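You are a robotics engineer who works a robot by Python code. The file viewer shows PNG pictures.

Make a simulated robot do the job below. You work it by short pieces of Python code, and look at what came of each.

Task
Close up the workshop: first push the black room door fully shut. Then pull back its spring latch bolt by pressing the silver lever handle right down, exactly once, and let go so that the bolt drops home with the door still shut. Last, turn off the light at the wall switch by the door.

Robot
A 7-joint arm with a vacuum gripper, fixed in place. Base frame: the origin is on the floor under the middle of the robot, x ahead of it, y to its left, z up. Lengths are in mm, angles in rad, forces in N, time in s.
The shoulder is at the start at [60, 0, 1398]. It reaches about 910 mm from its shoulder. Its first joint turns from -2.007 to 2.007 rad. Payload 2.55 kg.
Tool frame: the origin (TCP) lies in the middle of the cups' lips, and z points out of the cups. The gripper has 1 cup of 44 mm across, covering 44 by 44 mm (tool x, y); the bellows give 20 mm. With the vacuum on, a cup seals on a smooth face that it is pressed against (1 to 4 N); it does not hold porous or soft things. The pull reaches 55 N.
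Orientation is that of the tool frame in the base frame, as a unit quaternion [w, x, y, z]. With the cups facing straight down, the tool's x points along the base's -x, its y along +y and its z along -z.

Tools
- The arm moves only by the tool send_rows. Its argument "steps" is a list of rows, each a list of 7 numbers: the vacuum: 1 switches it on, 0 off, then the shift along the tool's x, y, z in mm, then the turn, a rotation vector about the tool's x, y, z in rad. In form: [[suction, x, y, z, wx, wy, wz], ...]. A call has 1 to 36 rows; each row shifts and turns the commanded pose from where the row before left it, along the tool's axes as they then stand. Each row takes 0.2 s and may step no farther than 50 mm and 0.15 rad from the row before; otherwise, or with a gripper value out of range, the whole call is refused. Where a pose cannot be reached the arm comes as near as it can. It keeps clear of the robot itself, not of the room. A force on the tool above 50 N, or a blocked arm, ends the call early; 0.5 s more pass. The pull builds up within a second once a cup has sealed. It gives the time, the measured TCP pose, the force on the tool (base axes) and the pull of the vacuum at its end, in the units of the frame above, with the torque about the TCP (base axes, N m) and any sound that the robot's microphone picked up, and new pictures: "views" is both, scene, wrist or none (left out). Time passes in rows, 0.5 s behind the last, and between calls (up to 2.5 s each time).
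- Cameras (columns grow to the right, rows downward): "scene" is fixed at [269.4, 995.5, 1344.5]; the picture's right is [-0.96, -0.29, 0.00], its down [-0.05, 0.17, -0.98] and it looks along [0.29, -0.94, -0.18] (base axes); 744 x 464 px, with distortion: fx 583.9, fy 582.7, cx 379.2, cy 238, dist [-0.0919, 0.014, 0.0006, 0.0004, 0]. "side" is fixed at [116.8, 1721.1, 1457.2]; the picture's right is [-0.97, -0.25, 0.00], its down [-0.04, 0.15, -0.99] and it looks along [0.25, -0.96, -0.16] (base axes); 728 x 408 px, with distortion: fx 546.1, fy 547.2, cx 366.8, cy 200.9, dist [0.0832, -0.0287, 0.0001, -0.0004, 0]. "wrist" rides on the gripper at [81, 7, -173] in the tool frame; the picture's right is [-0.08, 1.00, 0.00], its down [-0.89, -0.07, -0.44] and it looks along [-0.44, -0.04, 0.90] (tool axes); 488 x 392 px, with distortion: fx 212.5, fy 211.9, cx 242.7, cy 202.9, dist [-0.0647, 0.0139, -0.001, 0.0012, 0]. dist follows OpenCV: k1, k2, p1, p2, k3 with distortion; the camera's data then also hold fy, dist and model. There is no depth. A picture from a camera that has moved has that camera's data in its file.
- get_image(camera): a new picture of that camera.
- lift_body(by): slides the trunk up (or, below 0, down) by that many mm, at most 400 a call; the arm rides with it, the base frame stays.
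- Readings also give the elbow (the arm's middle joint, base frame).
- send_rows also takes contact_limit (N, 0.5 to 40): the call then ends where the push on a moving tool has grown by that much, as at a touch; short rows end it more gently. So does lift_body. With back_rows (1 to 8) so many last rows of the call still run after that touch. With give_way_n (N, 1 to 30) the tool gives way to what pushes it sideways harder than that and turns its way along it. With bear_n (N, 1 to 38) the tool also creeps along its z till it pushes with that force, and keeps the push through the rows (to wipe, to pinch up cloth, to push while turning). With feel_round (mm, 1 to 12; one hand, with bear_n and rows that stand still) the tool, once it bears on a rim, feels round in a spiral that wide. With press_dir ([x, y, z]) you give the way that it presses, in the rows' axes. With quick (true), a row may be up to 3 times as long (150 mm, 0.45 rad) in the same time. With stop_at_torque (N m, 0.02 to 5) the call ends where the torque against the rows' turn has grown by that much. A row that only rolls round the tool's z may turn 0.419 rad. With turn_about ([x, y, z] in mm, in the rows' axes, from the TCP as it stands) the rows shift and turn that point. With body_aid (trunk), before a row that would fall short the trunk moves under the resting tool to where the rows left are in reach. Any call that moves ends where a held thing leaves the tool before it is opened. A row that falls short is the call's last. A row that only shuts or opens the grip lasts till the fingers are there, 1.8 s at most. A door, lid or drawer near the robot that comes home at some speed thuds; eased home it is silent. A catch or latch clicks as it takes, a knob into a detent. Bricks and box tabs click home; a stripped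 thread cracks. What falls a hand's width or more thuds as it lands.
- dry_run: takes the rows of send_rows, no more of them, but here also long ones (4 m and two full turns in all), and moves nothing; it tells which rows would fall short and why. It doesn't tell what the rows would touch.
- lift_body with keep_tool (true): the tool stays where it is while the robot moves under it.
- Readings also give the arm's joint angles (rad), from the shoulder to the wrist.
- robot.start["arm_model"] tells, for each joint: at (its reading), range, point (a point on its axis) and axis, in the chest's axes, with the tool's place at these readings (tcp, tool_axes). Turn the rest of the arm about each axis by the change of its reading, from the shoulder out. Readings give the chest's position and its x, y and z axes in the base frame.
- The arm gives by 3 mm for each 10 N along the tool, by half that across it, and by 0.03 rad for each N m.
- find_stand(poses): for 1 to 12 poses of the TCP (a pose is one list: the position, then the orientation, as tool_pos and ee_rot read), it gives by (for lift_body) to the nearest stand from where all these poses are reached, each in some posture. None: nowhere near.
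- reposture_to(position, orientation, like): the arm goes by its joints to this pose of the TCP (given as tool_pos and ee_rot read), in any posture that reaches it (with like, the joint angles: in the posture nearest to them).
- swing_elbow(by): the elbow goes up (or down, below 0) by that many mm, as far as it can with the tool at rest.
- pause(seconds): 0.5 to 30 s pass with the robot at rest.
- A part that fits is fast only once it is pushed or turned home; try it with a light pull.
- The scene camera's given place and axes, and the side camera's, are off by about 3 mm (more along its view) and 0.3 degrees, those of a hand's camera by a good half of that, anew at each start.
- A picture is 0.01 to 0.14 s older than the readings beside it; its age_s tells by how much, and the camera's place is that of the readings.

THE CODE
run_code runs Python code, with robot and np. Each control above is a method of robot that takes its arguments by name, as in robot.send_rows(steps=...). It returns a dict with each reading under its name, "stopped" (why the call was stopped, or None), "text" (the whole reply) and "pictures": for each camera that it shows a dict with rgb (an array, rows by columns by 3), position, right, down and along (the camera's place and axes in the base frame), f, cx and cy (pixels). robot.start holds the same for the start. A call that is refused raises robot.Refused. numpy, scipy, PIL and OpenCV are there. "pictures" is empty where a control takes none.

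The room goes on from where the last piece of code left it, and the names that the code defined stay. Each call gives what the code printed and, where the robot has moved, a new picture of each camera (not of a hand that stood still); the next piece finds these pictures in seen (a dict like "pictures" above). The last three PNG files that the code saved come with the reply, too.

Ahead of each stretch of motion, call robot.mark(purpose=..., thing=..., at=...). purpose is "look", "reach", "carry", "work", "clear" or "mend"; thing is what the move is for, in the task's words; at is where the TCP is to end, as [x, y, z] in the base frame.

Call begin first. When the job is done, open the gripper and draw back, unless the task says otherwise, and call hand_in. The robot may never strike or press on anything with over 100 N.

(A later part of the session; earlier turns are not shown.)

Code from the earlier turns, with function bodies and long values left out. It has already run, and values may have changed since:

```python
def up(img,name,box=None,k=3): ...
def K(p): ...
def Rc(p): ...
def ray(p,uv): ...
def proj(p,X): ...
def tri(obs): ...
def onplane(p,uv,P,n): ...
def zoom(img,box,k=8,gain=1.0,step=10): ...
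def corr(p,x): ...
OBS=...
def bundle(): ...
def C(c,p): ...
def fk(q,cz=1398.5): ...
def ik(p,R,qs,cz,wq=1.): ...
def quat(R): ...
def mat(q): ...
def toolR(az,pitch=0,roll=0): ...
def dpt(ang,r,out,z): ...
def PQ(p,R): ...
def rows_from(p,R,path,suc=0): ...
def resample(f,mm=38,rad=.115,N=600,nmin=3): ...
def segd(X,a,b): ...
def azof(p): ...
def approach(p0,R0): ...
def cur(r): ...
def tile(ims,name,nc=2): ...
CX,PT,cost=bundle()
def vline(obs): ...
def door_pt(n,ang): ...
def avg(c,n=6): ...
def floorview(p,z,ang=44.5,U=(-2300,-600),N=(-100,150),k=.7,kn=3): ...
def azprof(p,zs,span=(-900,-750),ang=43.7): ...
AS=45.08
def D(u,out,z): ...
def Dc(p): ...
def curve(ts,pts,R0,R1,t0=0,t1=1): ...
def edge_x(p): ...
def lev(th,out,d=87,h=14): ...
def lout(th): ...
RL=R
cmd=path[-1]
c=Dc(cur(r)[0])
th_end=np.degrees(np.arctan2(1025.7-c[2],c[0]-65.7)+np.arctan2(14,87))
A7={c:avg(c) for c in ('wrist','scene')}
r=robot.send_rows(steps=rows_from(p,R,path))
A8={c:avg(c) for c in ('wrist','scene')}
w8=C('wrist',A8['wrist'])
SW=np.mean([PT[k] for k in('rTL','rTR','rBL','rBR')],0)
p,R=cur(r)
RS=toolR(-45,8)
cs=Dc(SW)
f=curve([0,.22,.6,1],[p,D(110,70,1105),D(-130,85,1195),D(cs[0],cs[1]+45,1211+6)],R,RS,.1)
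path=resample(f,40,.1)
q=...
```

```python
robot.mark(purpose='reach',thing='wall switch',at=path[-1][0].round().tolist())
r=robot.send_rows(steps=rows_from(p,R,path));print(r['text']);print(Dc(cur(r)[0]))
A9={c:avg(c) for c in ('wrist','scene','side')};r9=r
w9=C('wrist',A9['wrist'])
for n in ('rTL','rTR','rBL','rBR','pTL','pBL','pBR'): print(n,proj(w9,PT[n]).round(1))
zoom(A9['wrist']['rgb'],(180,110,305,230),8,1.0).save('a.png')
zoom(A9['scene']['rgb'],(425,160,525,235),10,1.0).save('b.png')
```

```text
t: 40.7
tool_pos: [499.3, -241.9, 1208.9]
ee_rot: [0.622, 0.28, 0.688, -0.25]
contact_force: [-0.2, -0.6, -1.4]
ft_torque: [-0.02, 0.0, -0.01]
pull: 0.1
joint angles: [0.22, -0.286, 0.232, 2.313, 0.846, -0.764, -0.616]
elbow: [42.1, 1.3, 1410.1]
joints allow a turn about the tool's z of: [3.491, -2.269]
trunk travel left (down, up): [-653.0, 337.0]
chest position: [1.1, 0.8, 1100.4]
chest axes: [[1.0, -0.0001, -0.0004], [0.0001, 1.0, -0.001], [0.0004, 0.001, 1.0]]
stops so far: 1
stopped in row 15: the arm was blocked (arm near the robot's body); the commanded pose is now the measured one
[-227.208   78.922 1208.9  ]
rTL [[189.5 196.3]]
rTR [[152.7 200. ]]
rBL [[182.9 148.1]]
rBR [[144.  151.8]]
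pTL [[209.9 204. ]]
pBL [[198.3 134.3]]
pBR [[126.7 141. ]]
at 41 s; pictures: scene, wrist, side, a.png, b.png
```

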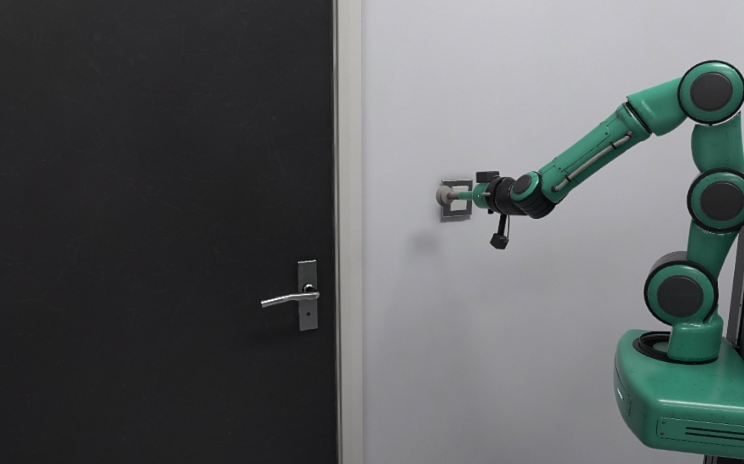

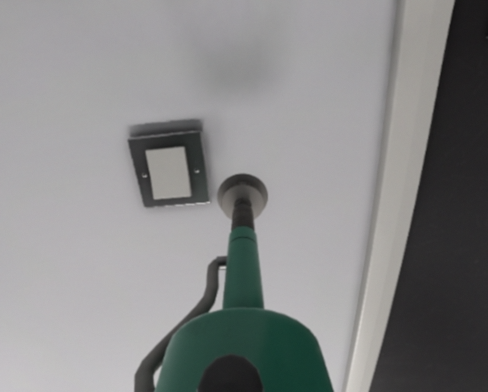

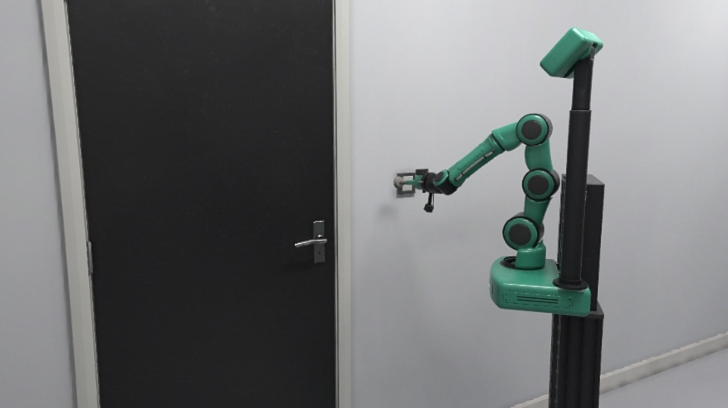

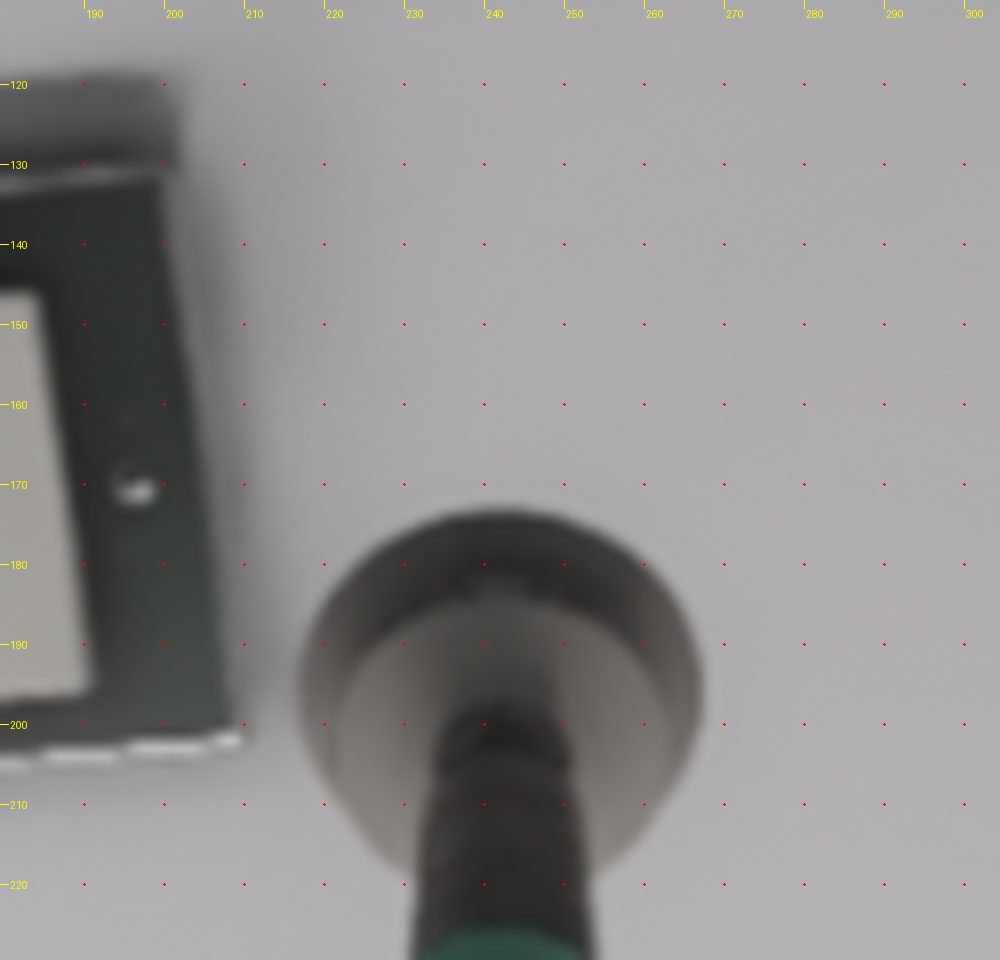

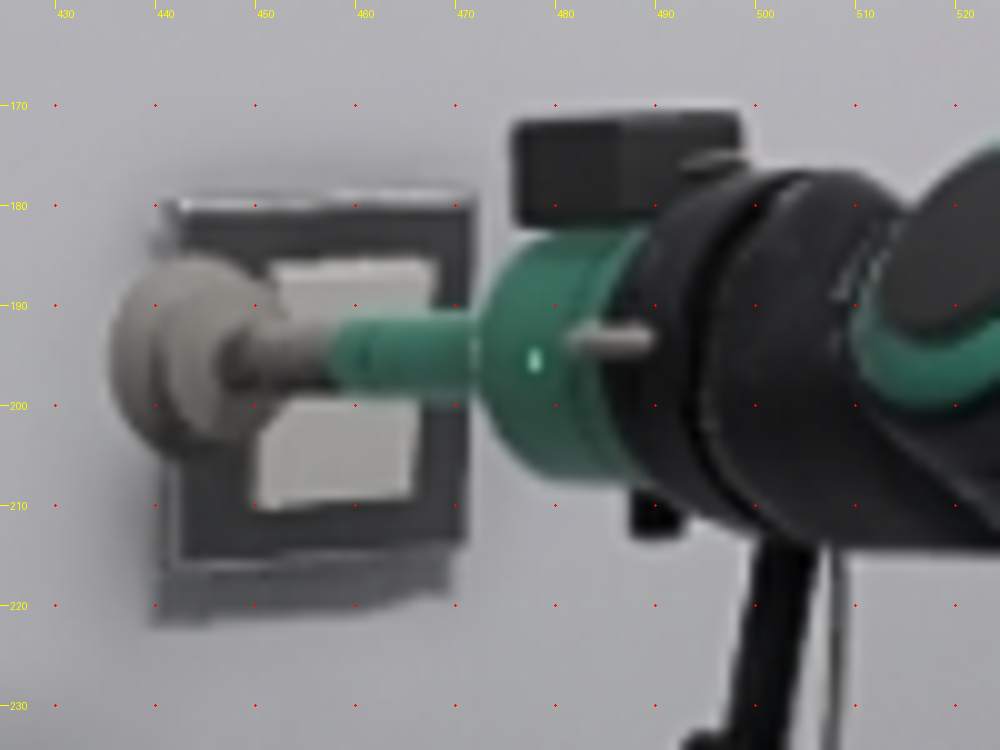

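```python
p,R=cur(r);q=np.array(r['joint angles'])
tg=[(D(cs[0],cs[1]+25,1214),RS),(D(cs[0],cs[1]-25,1211),RS)]
print(robot.find_stand(poses=[PQ(p,R)]+[PQ(*x) for x in tg])['text'])
for cz in (1100,1150,1200,1250,1300):
    q,e=ik(p,R,q,cz);qa,ea=ik(*tg[0],q,cz);qb,eb=ik(*tg[1],qa,cz);print(cz,q.round(2),qa.round(2),qb.round(2),round(e+ea+eb,1))
zoom(A9['wrist']['rgb'],(115,110,225,220),9,1.0).save('a.png')
```

```text
by: 0.0
1100 [ 0.21 -0.29  0.23  2.31  0.86 -0.77 -0.62] [ 0.55 -0.31  0.23  2.29  0.47 -0.53 -0.38] [ 0.59 -0.16  0.24  2.13  0.39 -0.53 -0.31] 0.0
1150 [ 0.21 -0.22  0.33  2.33  0.74 -0.9  -0.45] [ 0.55 -0.26  0.32  2.32  0.36 -0.7  -0.25] [ 0.59 -0.1   0.32  2.15  0.31 -0.68 -0.22] 0.0
1200 [ 0.21 -0.13  0.44  2.31  0.65 -1.04 -0.3 ] [ 0.55 -0.16  0.42  2.31  0.3  -0.88 -0.17] [ 0.59 -0.02  0.41  2.15  0.26 -0.84 -0.15] 0.0
1250 [ 0.21 -0.01  0.55  2.26  0.6  -1.18 -0.19] [ 0.55 -0.05  0.52  2.28  0.27 -1.05 -0.1 ] [ 0.59  0.09  0.49  2.11  0.23 -0.99 -0.1 ] 0.0
1300 [ 0.21  0.14  0.65  2.18  0.57 -1.32 -0.09] [ 0.55  0.09  0.62  2.2   0.25 -1.21 -0.06] [ 0.59  0.21  0.58  2.05  0.21 -1.13 -0.07] 0.0
at 41 s; pictures: scene, wrist, side, a.png
```

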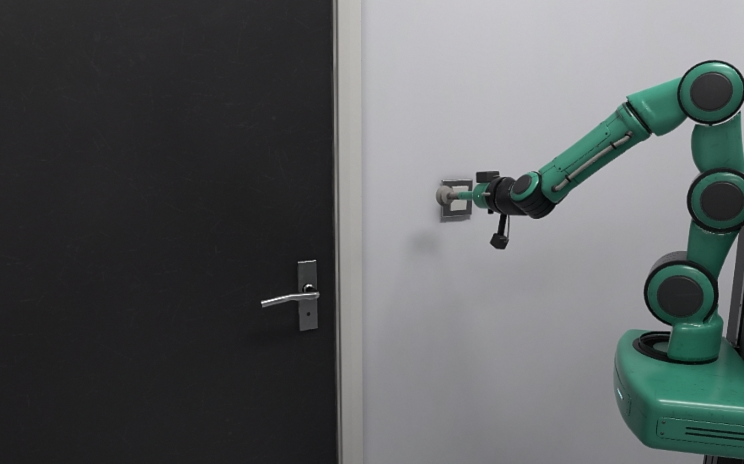

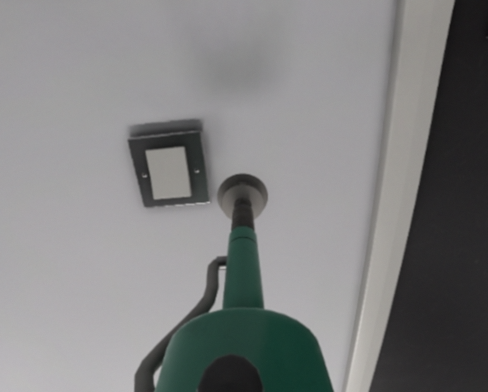

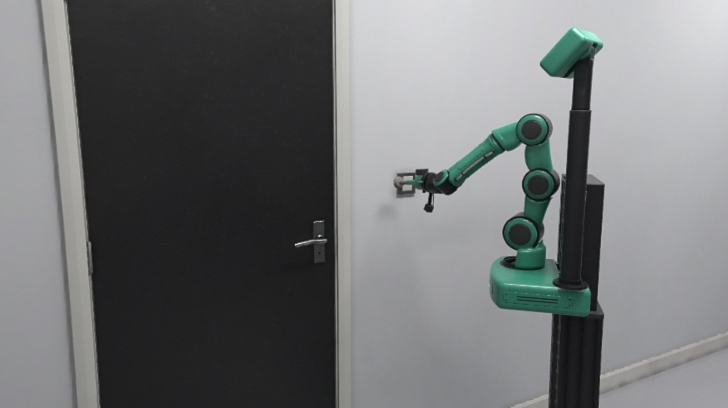

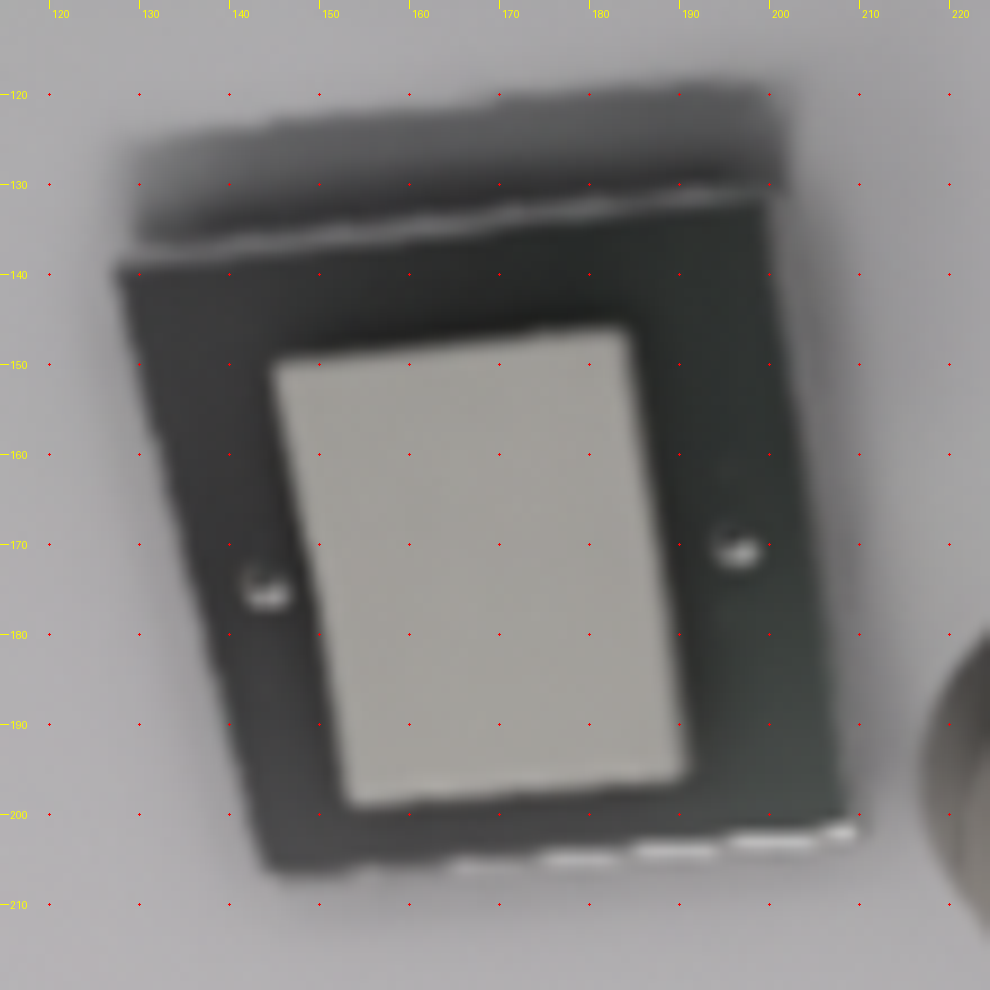

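```python
for n,uv in dict(rTL=(191,196),rTR=(153,199.6),rBL=(184.3,145.6),rBR=(144.5,149.6),pBL=(199.8,131.5),pBR=(127,139)).items(): OBS[n].append(('wrist',A9['wrist'],uv))
CX,PT,cost=bundle();print(cost)
for n in ('rTL','rTR','rBL','rBR','pTL','pBL','pBR'): print(n,Dc(PT[n]).round(1))
SW=np.mean([PT[k] for k in('rTL','rTR','rBL','rBR')],0);cs=Dc(SW);print(cs)
robot.mark(purpose='mend',thing='wall switch',at=r['tool_pos'])
r=robot.lift_body(by=200,keep_tool=True);print(r['text'])
if not r['stopped']:
    p,R=cur(r)
    f=curve([0,.6,1],[p,D(cs[0]+18,cs[1]+42,cs[2]+23),D(cs[0],cs[1]+20,cs[2]+22)],R,RS)
    path=resample(f,25,.1);rows=rows_from(p,R,path);d=robot.dry_run(steps=rows+[[0,0,0,50,0,0,0]])['text'];print(d)
    if 'every row' in d:
        robot.mark(purpose='reach',thing='wall switch',at=path[-1][0].round().tolist())
        r=robot.send_rows(steps=rows);print(r['text']);print(Dc(cur(r)[0]))
```

```text
18.818834247623105
rTL [-285.5   25.5 1218.9]
rTR [-329.1   26.6 1219.1]
rBL [-286.    17.4 1164.1]
rBR [-330.1   18.1 1164.1]
pTL [-266.    14.4 1233.3]
pBL [-268.2   11.6 1150.9]
pBR [-349.9   12.4 1151. ]
[-307.706   21.878 1191.54 ]
t: 47.1
tool_pos: [499.7, -242.8, 1208.1]
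ee_rot: [0.622, 0.28, 0.688, -0.25]
contact_force: [-0.3, 0.1, -0.2]
ft_torque: [-0.01, 0.02, 0.0]
pull: 0.1
joint angles: [0.22, 0.159, 0.435, 2.314, 0.574, -1.269, -0.12]
elbow: [199.9, -30.6, 1536.1]
out of reach, approached as far as the arm can: row 1
trunk travel left (down, up): [-823.0, 167.0]
chest position: [0.7, 0.7, 1270.3]
chest axes: [[1.0, 0.0, -0.0004], [0.0, 1.0, -0.0008], [0.0004, 0.0008, 1.0]]
stops so far: 1
every row is in reach
t: 49.3
tool_pos: [469.0, -324.8, 1212.7]
ee_rot: [0.608, 0.288, 0.696, -0.251]
contact_force: [0.6, -0.6, 0.4]
ft_torque: [0.0, -0.01, 0.0]
pull: 0.0
joint angles: [0.555, 0.122, 0.415, 2.314, 0.248, -1.152, -0.068]
elbow: [170.1, -67.8, 1541.7]
joints allow a turn about the tool's z of: [2.967, -2.793]
trunk travel left (down, up): [-823.0, 167.0]
chest position: [0.5, 0.3, 1270.3]
chest axes: [[1.0, 0.0, -0.0002], [0.0, 1.0, -0.0005], [0.0002, 0.0005, 1.0]]
stops so far: 1
[-307.304   41.84  1212.7  ]
at 49 s; pictures: scene, wrist, side
```

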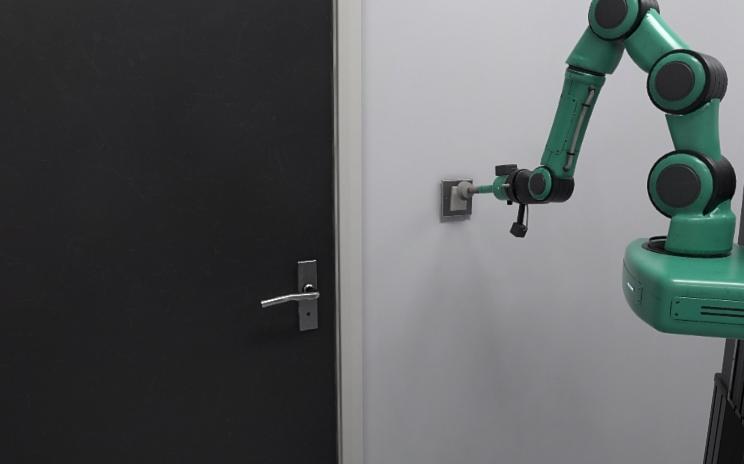

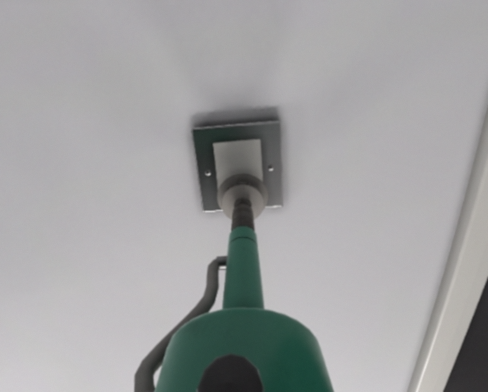

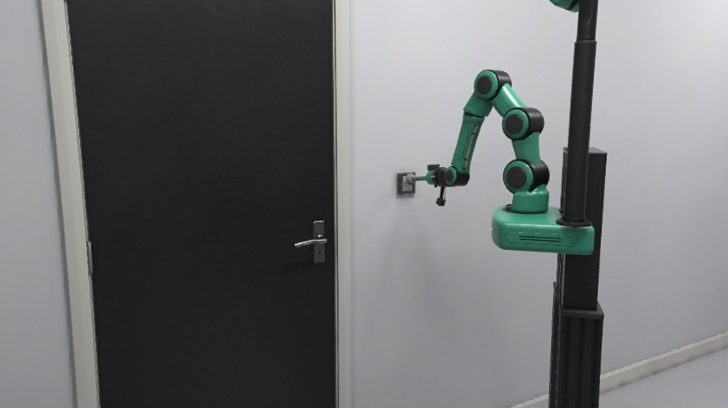

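```python
A10={c:avg(c) for c in ('wrist','scene','side')};r10=r
p,R=cur(r)
robot.mark(purpose='work',thing='wall switch',at=(p+43*R[:,2]).round().tolist())
r=robot.send_rows(steps=[[0,0,0,4,0,0,0]]*7+[[0,0,0,2.5,0,0,0]]*9,contact_limit=10);print(r['text']);print(Dc(cur(r)[0]))
```

```text
t: 53.2
tool_pos: [498.5, -353.6, 1205.9]
ee_rot: [0.608, 0.288, 0.696, -0.251]
contact_force: [-3.6, 4.1, 1.1]
ft_torque: [0.0, 0.01, 0.0]
pull: 0.1
joint angles: [0.586, 0.23, 0.4, 2.168, 0.22, -1.096, -0.073]
elbow: [192.9, -87.0, 1530.9]
joints allow a turn about the tool's z of: [2.967, -2.793]
trunk travel left (down, up): [-823.0, 167.0]
chest position: [-1.1, 1.9, 1270.9]
chest axes: [[1.0, -0.0001, 0.0006], [0.0001, 1.0, -0.0012], [-0.0006, 0.0012, 1.0]]
heard: click
stops so far: 1
stopped in row 16: the force on the tool changed by as much as was asked; the commanded pose now lies on the row's line, as far along as the tool got
[-306.867    0.615 1205.9  ]
at 53 s; pictures: scene, wrist, side
```

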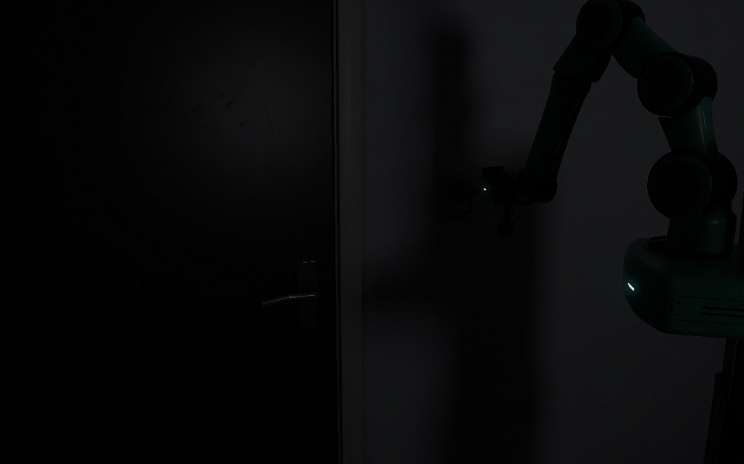

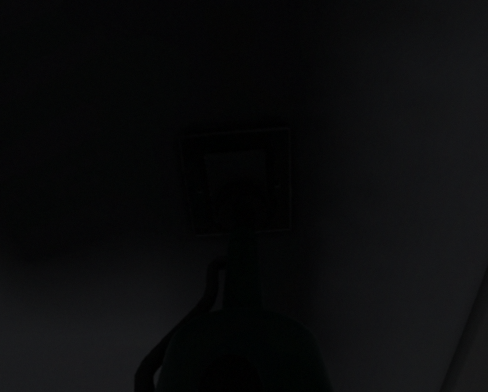

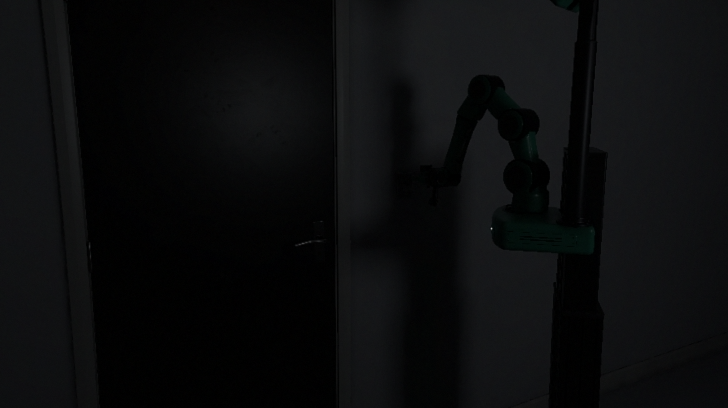

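```python
p,R=cur(r)
Re=toolR(-28,42);We=np.array([60+275*np.cos(np.radians(-18)),275*np.sin(np.radians(-18)),1315]);pe=We+273*Re[:,2]
W0=p-273*R[:,2]
g=curve([0,.35,1],[W0,W0-34*R[:,2],We],R,Re,.28)
def f(t):
    W,Rx=g(t);return W+273*Rx[:,2],Rx
path=resample(f,28,.09);rows=rows_from(p,R,path);q=np.array(r['joint angles'])
for x,Rx in path:
    q,e=ik(x,Rx,q,1270.5);print(Dc(x).round(),q.round(2))
d=robot.dry_run(steps=rows)['text'];print(d)
outs=[Dc(x)[1] for x,_ in path]
if 'every row' in d and min(np.diff(outs))>0:
    robot.mark(purpose='clear',thing='wall switch',at=pe.round().tolist())
    r=robot.send_rows(steps=rows);print(r['text'])
    for c,nm in (('scene','a.png'),('side','b.png')):
        m=np.mean([robot.get_image(camera=c)['pictures'][c]['rgb'] for _ in range(8)],0)
        if c=='scene': print(m[20:200,325:345].mean((0,2)).round(1))
        up(np.clip(255*(m/45)**.7,0,255).astype(np.uint8),nm,k=2)
```

```text
[-309.   10. 1206.] [ 0.58  0.21  0.41  2.2   0.22 -1.12 -0.07]
[-310.   28. 1209.] [ 0.57  0.16  0.42  2.26  0.23 -1.14 -0.07]
[-294.   41. 1195.] [ 0.54  0.13  0.41  2.3   0.24 -1.08 -0.08]
[-279.   51. 1179.] [ 0.51  0.12  0.39  2.32  0.24 -0.99 -0.09]
[-265.   61. 1164.] [ 0.49  0.11  0.37  2.33  0.23 -0.89 -0.1 ]
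[-251.   72. 1150.] [ 0.47  0.1   0.35  2.34  0.22 -0.79 -0.11]
[-237.   85. 1138.] [ 0.44  0.09  0.33  2.35  0.22 -0.69 -0.12]
[-223.   99. 1128.] [ 0.41  0.07  0.31  2.36  0.23 -0.57 -0.13]
[-205.  114. 1123.] [ 0.37  0.06  0.27  2.36  0.26 -0.45 -0.16]
[-190.  122. 1127.] [ 0.33  0.05  0.23  2.35  0.35 -0.35 -0.23]
[-183.  122. 1132.] [ 0.31  0.06  0.21  2.35  0.42 -0.33 -0.28]
every row is in reach
at 53 s; pictures: scene, wrist, side
```

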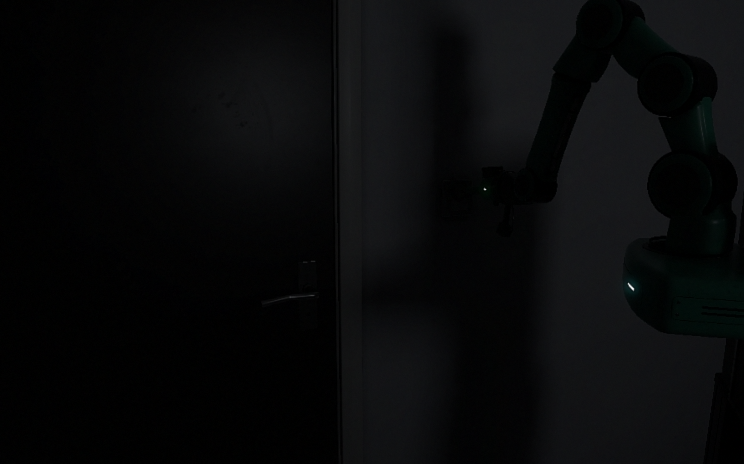

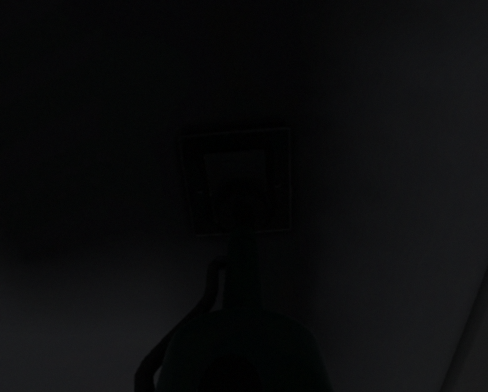

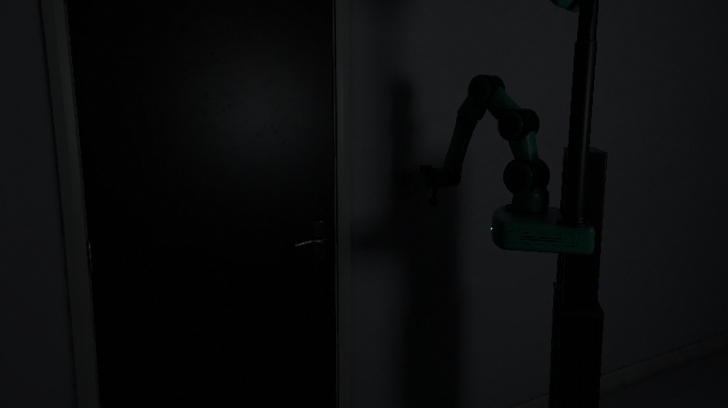

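```python
Re=toolR(-22,40);pe=D(-160,130,1200)
f=curve([0,.35,1],[p,p-44*R[:,2],pe],R,Re,.2)
path=resample(f,24,.08);rows=rows_from(p,R,path);q=np.array(r['joint angles']);Q=[]
for x,Rx in path:
    q,e=ik(x,Rx,q,1270.5);Q.append(q);print(Dc(x).round(),q.round(2))
d=robot.dry_run(steps=rows)['text'];print(d)
for pe_,Re_ in ((D(-150,130,1130),toolR(-22,40)),(D(-130,135,1150),toolR(-20,38))):
    f_=curve([0,.35,1],[p,p-44*R[:,2],pe_],R,Re_,.2);pa=resample(f_,24,.08);q=np.array(r['joint angles'])
    for x,Rx in pa:
        q,e=ik(x,Rx,q,1270.5);print(Dc(x).round(),q.round(2))
    print(robot.dry_run(steps=rows_from(p,R,pa))['text'])
```

```text
[-310.    7. 1207.] [ 0.59  0.21  0.41  2.2   0.21 -1.11 -0.07]
[-314.   22. 1210.] [ 0.59  0.17  0.41  2.25  0.21 -1.13 -0.06]
[-309.   42. 1212.] [ 0.58  0.1   0.4   2.32  0.2  -1.09 -0.07]
[-300.   50. 1212.] [ 0.59  0.04  0.37  2.36  0.15 -0.97 -0.07]
[-291.   58. 1211.] [ 0.59 -0.    0.33  2.39  0.1  -0.85 -0.07]
[-281.   66. 1211.] [ 0.59 -0.04  0.29  2.4   0.06 -0.72 -0.06]
[-270.   74. 1210.] [ 0.59 -0.07  0.26  2.41  0.   -0.6  -0.03]
[-258.   82. 1209.] [ 0.58 -0.09  0.22  2.41 -0.06 -0.48  0.01]
[-243.   92. 1208.] [ 0.55 -0.11  0.19  2.4  -0.12 -0.36  0.06]
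[-224.  102. 1206.] [ 0.51 -0.11  0.16  2.39 -0.18 -0.25  0.12]
[-203.  112. 1204.] [ 0.45 -0.11  0.14  2.37 -0.16 -0.17  0.12]
[-182.  122. 1202.] [ 0.38 -0.1   0.12  2.37  0.07 -0.13 -0.06]
[-167.  127. 1201.] [ 0.33 -0.06  0.06  2.4   0.33 -0.13 -0.29]
[-160.  130. 1200.] [ 0.3  -0.03  0.02  2.41  0.46 -0.15 -0.4 ]
every row is in reach
[-310.    7. 1208.] [ 0.59  0.21  0.4   2.2   0.21 -1.11 -0.07]
[-314.   21. 1211.] [ 0.59  0.17  0.41  2.25  0.21 -1.13 -0.07]
[-309.   41. 1212.] [ 0.58  0.1   0.4   2.32  0.2  -1.09 -0.07]
[-301.   50. 1211.] [ 0.59  0.05  0.37  2.36  0.16 -0.98 -0.07]
[-292.   57. 1208.] [ 0.59  0.01  0.34  2.38  0.11 -0.87 -0.07]
[-282.   65. 1204.] [ 0.59 -0.02  0.31  2.4   0.07 -0.77 -0.06]
[-270.   73. 1198.] [ 0.58 -0.04  0.28  2.4   0.02 -0.67 -0.04]
[-257.   81. 1191.] [ 0.57 -0.05  0.26  2.41 -0.02 -0.57 -0.02]
[-242.   90. 1182.] [ 0.54 -0.05  0.24  2.4  -0.06 -0.48  0.01]
[-224.   99. 1172.] [ 0.5  -0.04  0.23  2.39 -0.08 -0.41  0.03]
[-206.  108. 1162.] [ 0.46 -0.02  0.23  2.38 -0.05 -0.37  0.02]
[-188.  116. 1151.] [ 0.4  -0.    0.23  2.36  0.01 -0.35 -0.02]
[-169.  123. 1141.] [ 0.34  0.03  0.23  2.35  0.12 -0.35 -0.08]
[-156.  128. 1133.] [ 0.29  0.05  0.24  2.34  0.2  -0.37 -0.13]
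[-150.  130. 1130.] [ 0.27  0.06  0.24  2.34  0.24 -0.38 -0.15]
every row is in reach
[-311.    7. 1208.] [ 0.59  0.21  0.4   2.2   0.21 -1.11 -0.07]
[-315.   21. 1211.] [ 0.6   0.17  0.41  2.25  0.21 -1.13 -0.06]
[-309.   41. 1212.] [ 0.59  0.1   0.4   2.32  0.19 -1.09 -0.07]
[-300.   50. 1211.] [ 0.59  0.05  0.37  2.36  0.14 -0.99 -0.07]
[-290.   59. 1209.] [ 0.6   0.01  0.34  2.39  0.09 -0.88 -0.06]
[-278.   67. 1205.] [ 0.59 -0.02  0.31  2.4   0.04 -0.78 -0.05]
[-265.   75. 1201.] [ 0.58 -0.04  0.28  2.41 -0.02 -0.68 -0.02]
[-249.   84. 1195.] [ 0.56 -0.06  0.26  2.41 -0.06 -0.58  0.  ]
[-231.   94. 1188.] [ 0.53 -0.06  0.24  2.41 -0.1  -0.49  0.03]
[-211.  103. 1181.] [ 0.48 -0.06  0.23  2.4  -0.1  -0.42  0.05]
[-191.  112. 1173.] [ 0.43 -0.05  0.22  2.39 -0.07 -0.38  0.03]
[-171.  120. 1165.] [ 0.36 -0.03  0.22  2.37  0.01 -0.35 -0.02]
[-151.  128. 1158.] [ 0.3  -0.    0.22  2.36  0.14 -0.35 -0.1 ]
[-137.  133. 1153.] [ 0.25  0.02  0.22  2.35  0.23 -0.36 -0.15]
[-130.  135. 1150.] [ 0.22  0.03  0.22  2.35  0.28 -0.38 -0.18]
every row is in reach
at 53 s; pictures: scene, wrist, side
```

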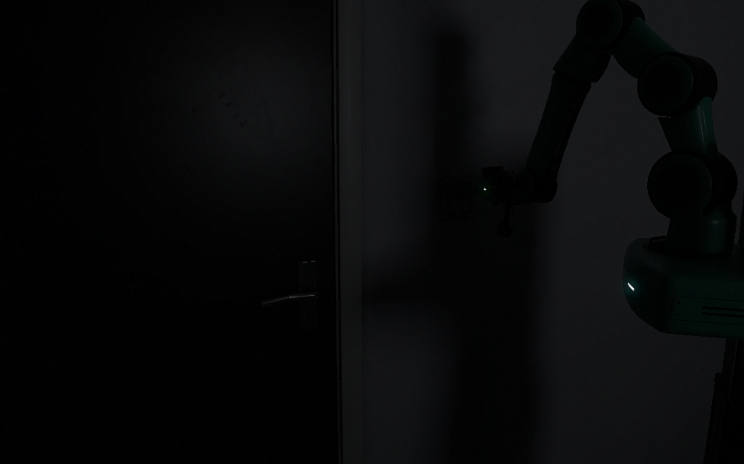

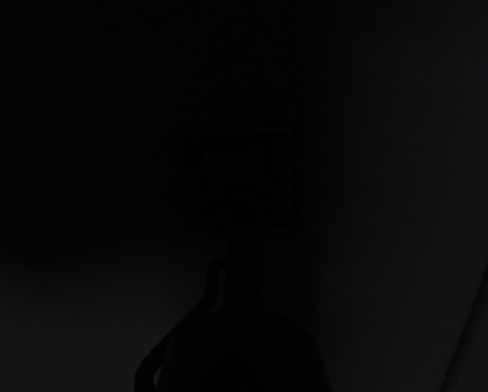

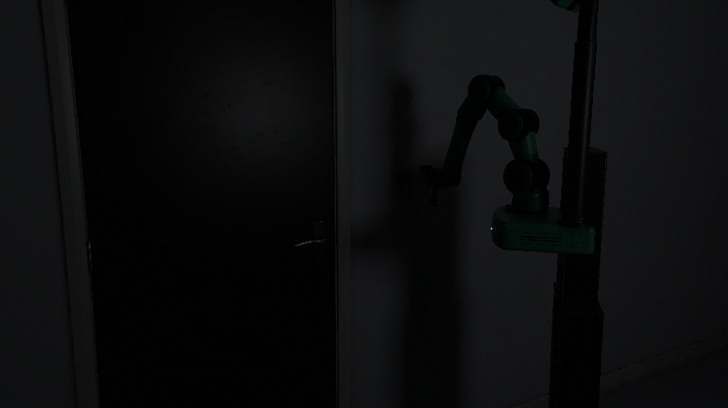

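```python
pe,Re=D(-150,130,1130),toolR(-22,40)
path=resample(curve([0,.35,1],[p,p-44*R[:,2],pe],R,Re,.2),24,.08)
path[0]=(p-7*R[:,2],R);path[1]=(p-23*R[:,2],R)
robot.mark(purpose='clear',thing='wall switch',at=pe.round().tolist())
r=robot.send_rows(steps=rows_from(p,R,path));print(r['text']);print(Dc(cur(r)[0]))
for c,nm in (('scene','a.png'),('wrist','b.png')):
    m=np.mean([robot.get_image(camera=c)['pictures'][c]['rgb'] for _ in range(8)],0)
    if c=='scene': print(m[20:200,325:345].mean((0,2)).round(1))
    up(np.clip(255*(m/45)**.7,0,255).astype(np.uint8),nm,k=2)
```

```text
t: 56.8
tool_pos: [519.6, -153.4, 1130.3]
ee_rot: [0.415, 0.173, 0.89, -0.081]
contact_force: [-0.1, -0.6, 1.2]
ft_torque: [-0.01, -0.01, 0.0]
pull: 0.1
joint angles: [0.278, 0.052, 0.264, 2.316, 0.227, -0.365, -0.143]
elbow: [146.0, -26.6, 1563.0]
joints allow a turn about the tool's z of: [3.316, -2.793]
trunk travel left (down, up): [-823.0, 167.0]
chest position: [0.9, 1.4, 1270.6]
chest axes: [[1.0, 0.0, -0.0003], [0.0, 1.0, -0.0008], [0.0003, 0.0008, 1.0]]
stops so far: 1
[-150.207  127.039 1130.3  ]
[ 9.9  9.7  9.6  9.4  9.2  9.1  5.1  0.9  4.5 16.1 19.3 11.1  4.   8.9
 18.8 23.6 23.8 24.2 24.8 25.3]
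at 57 s; pictures: scene, wrist, side, a.png, b.png
```

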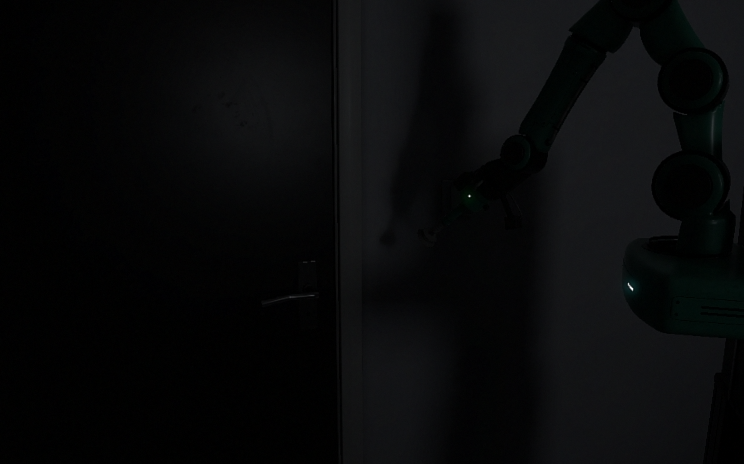

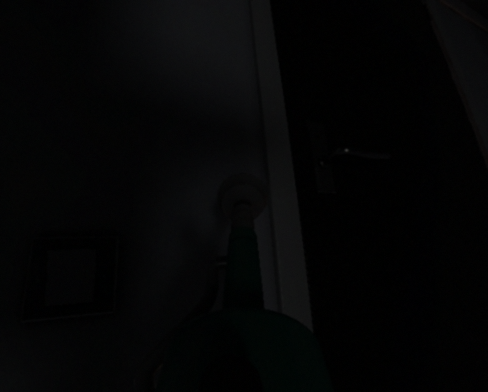

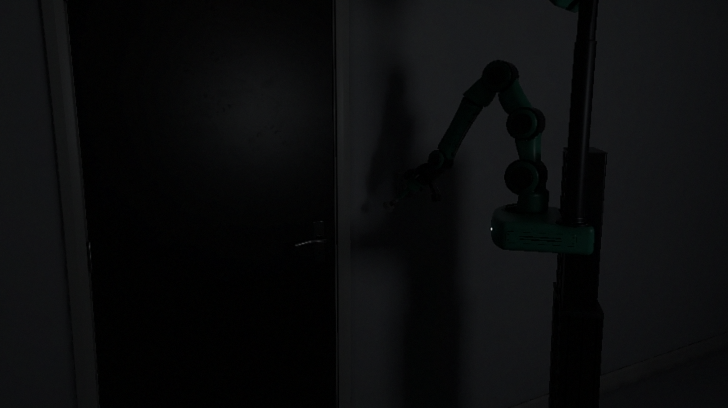

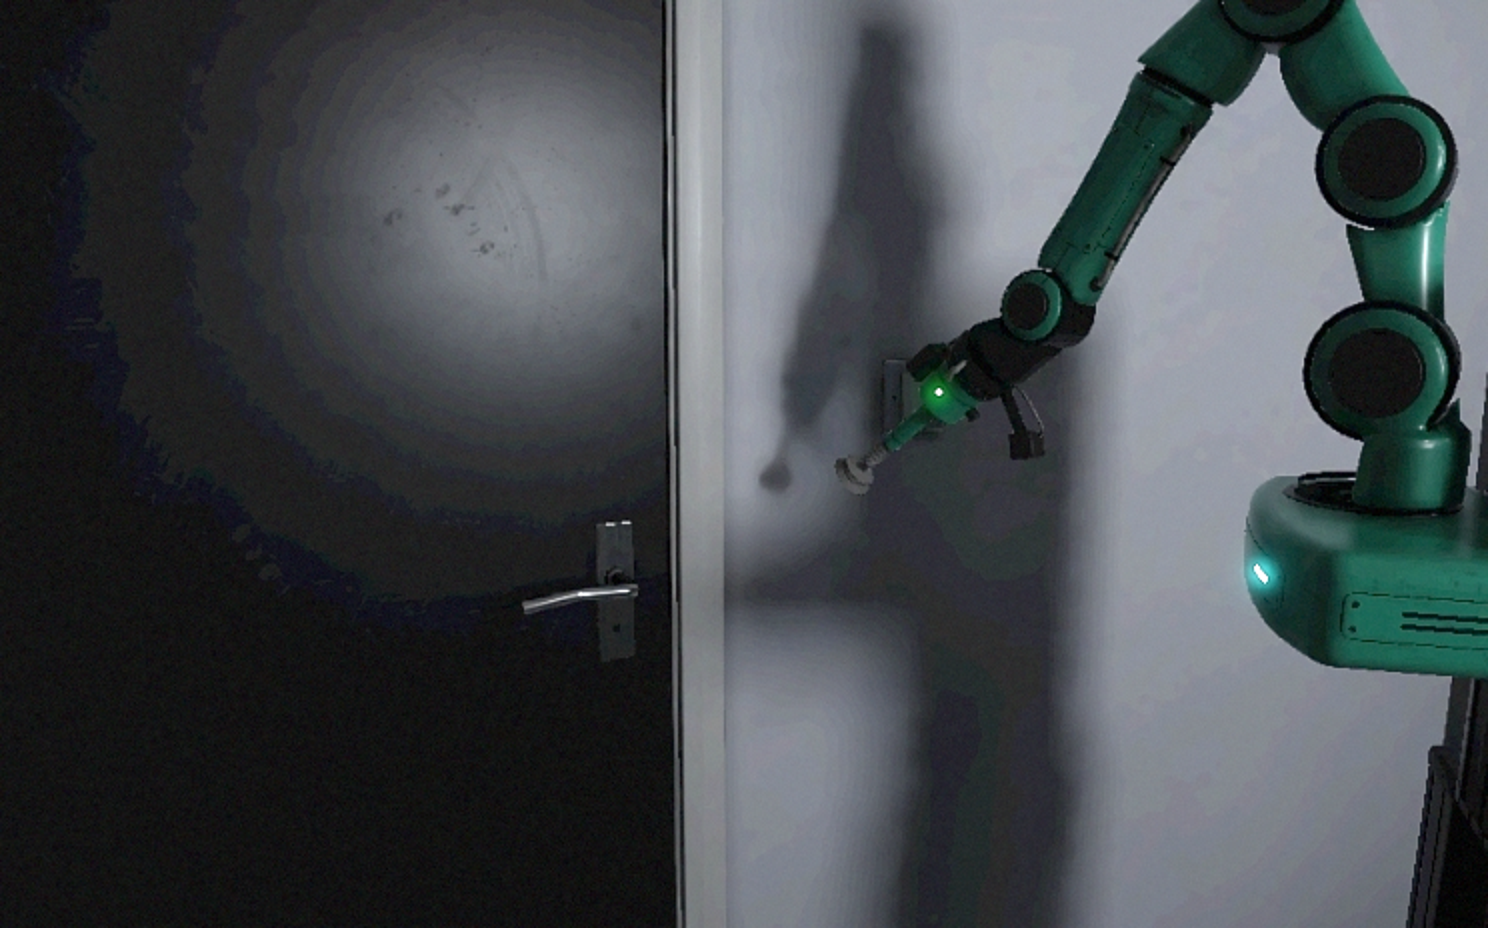

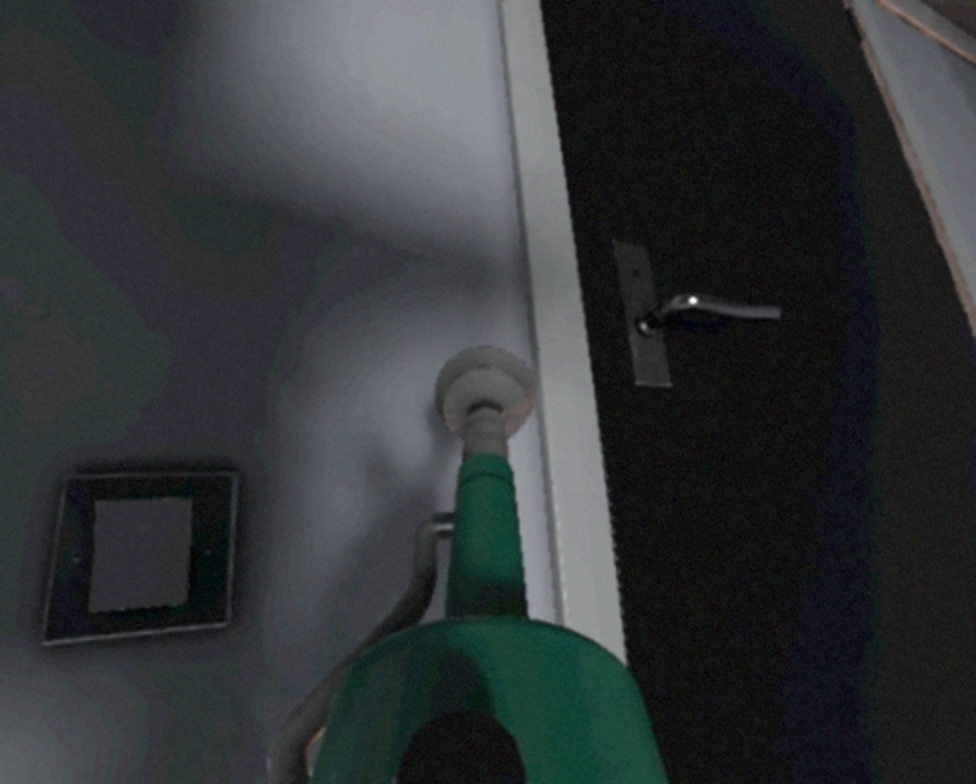

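Request:
hand_in()

```text
Handed in.
```

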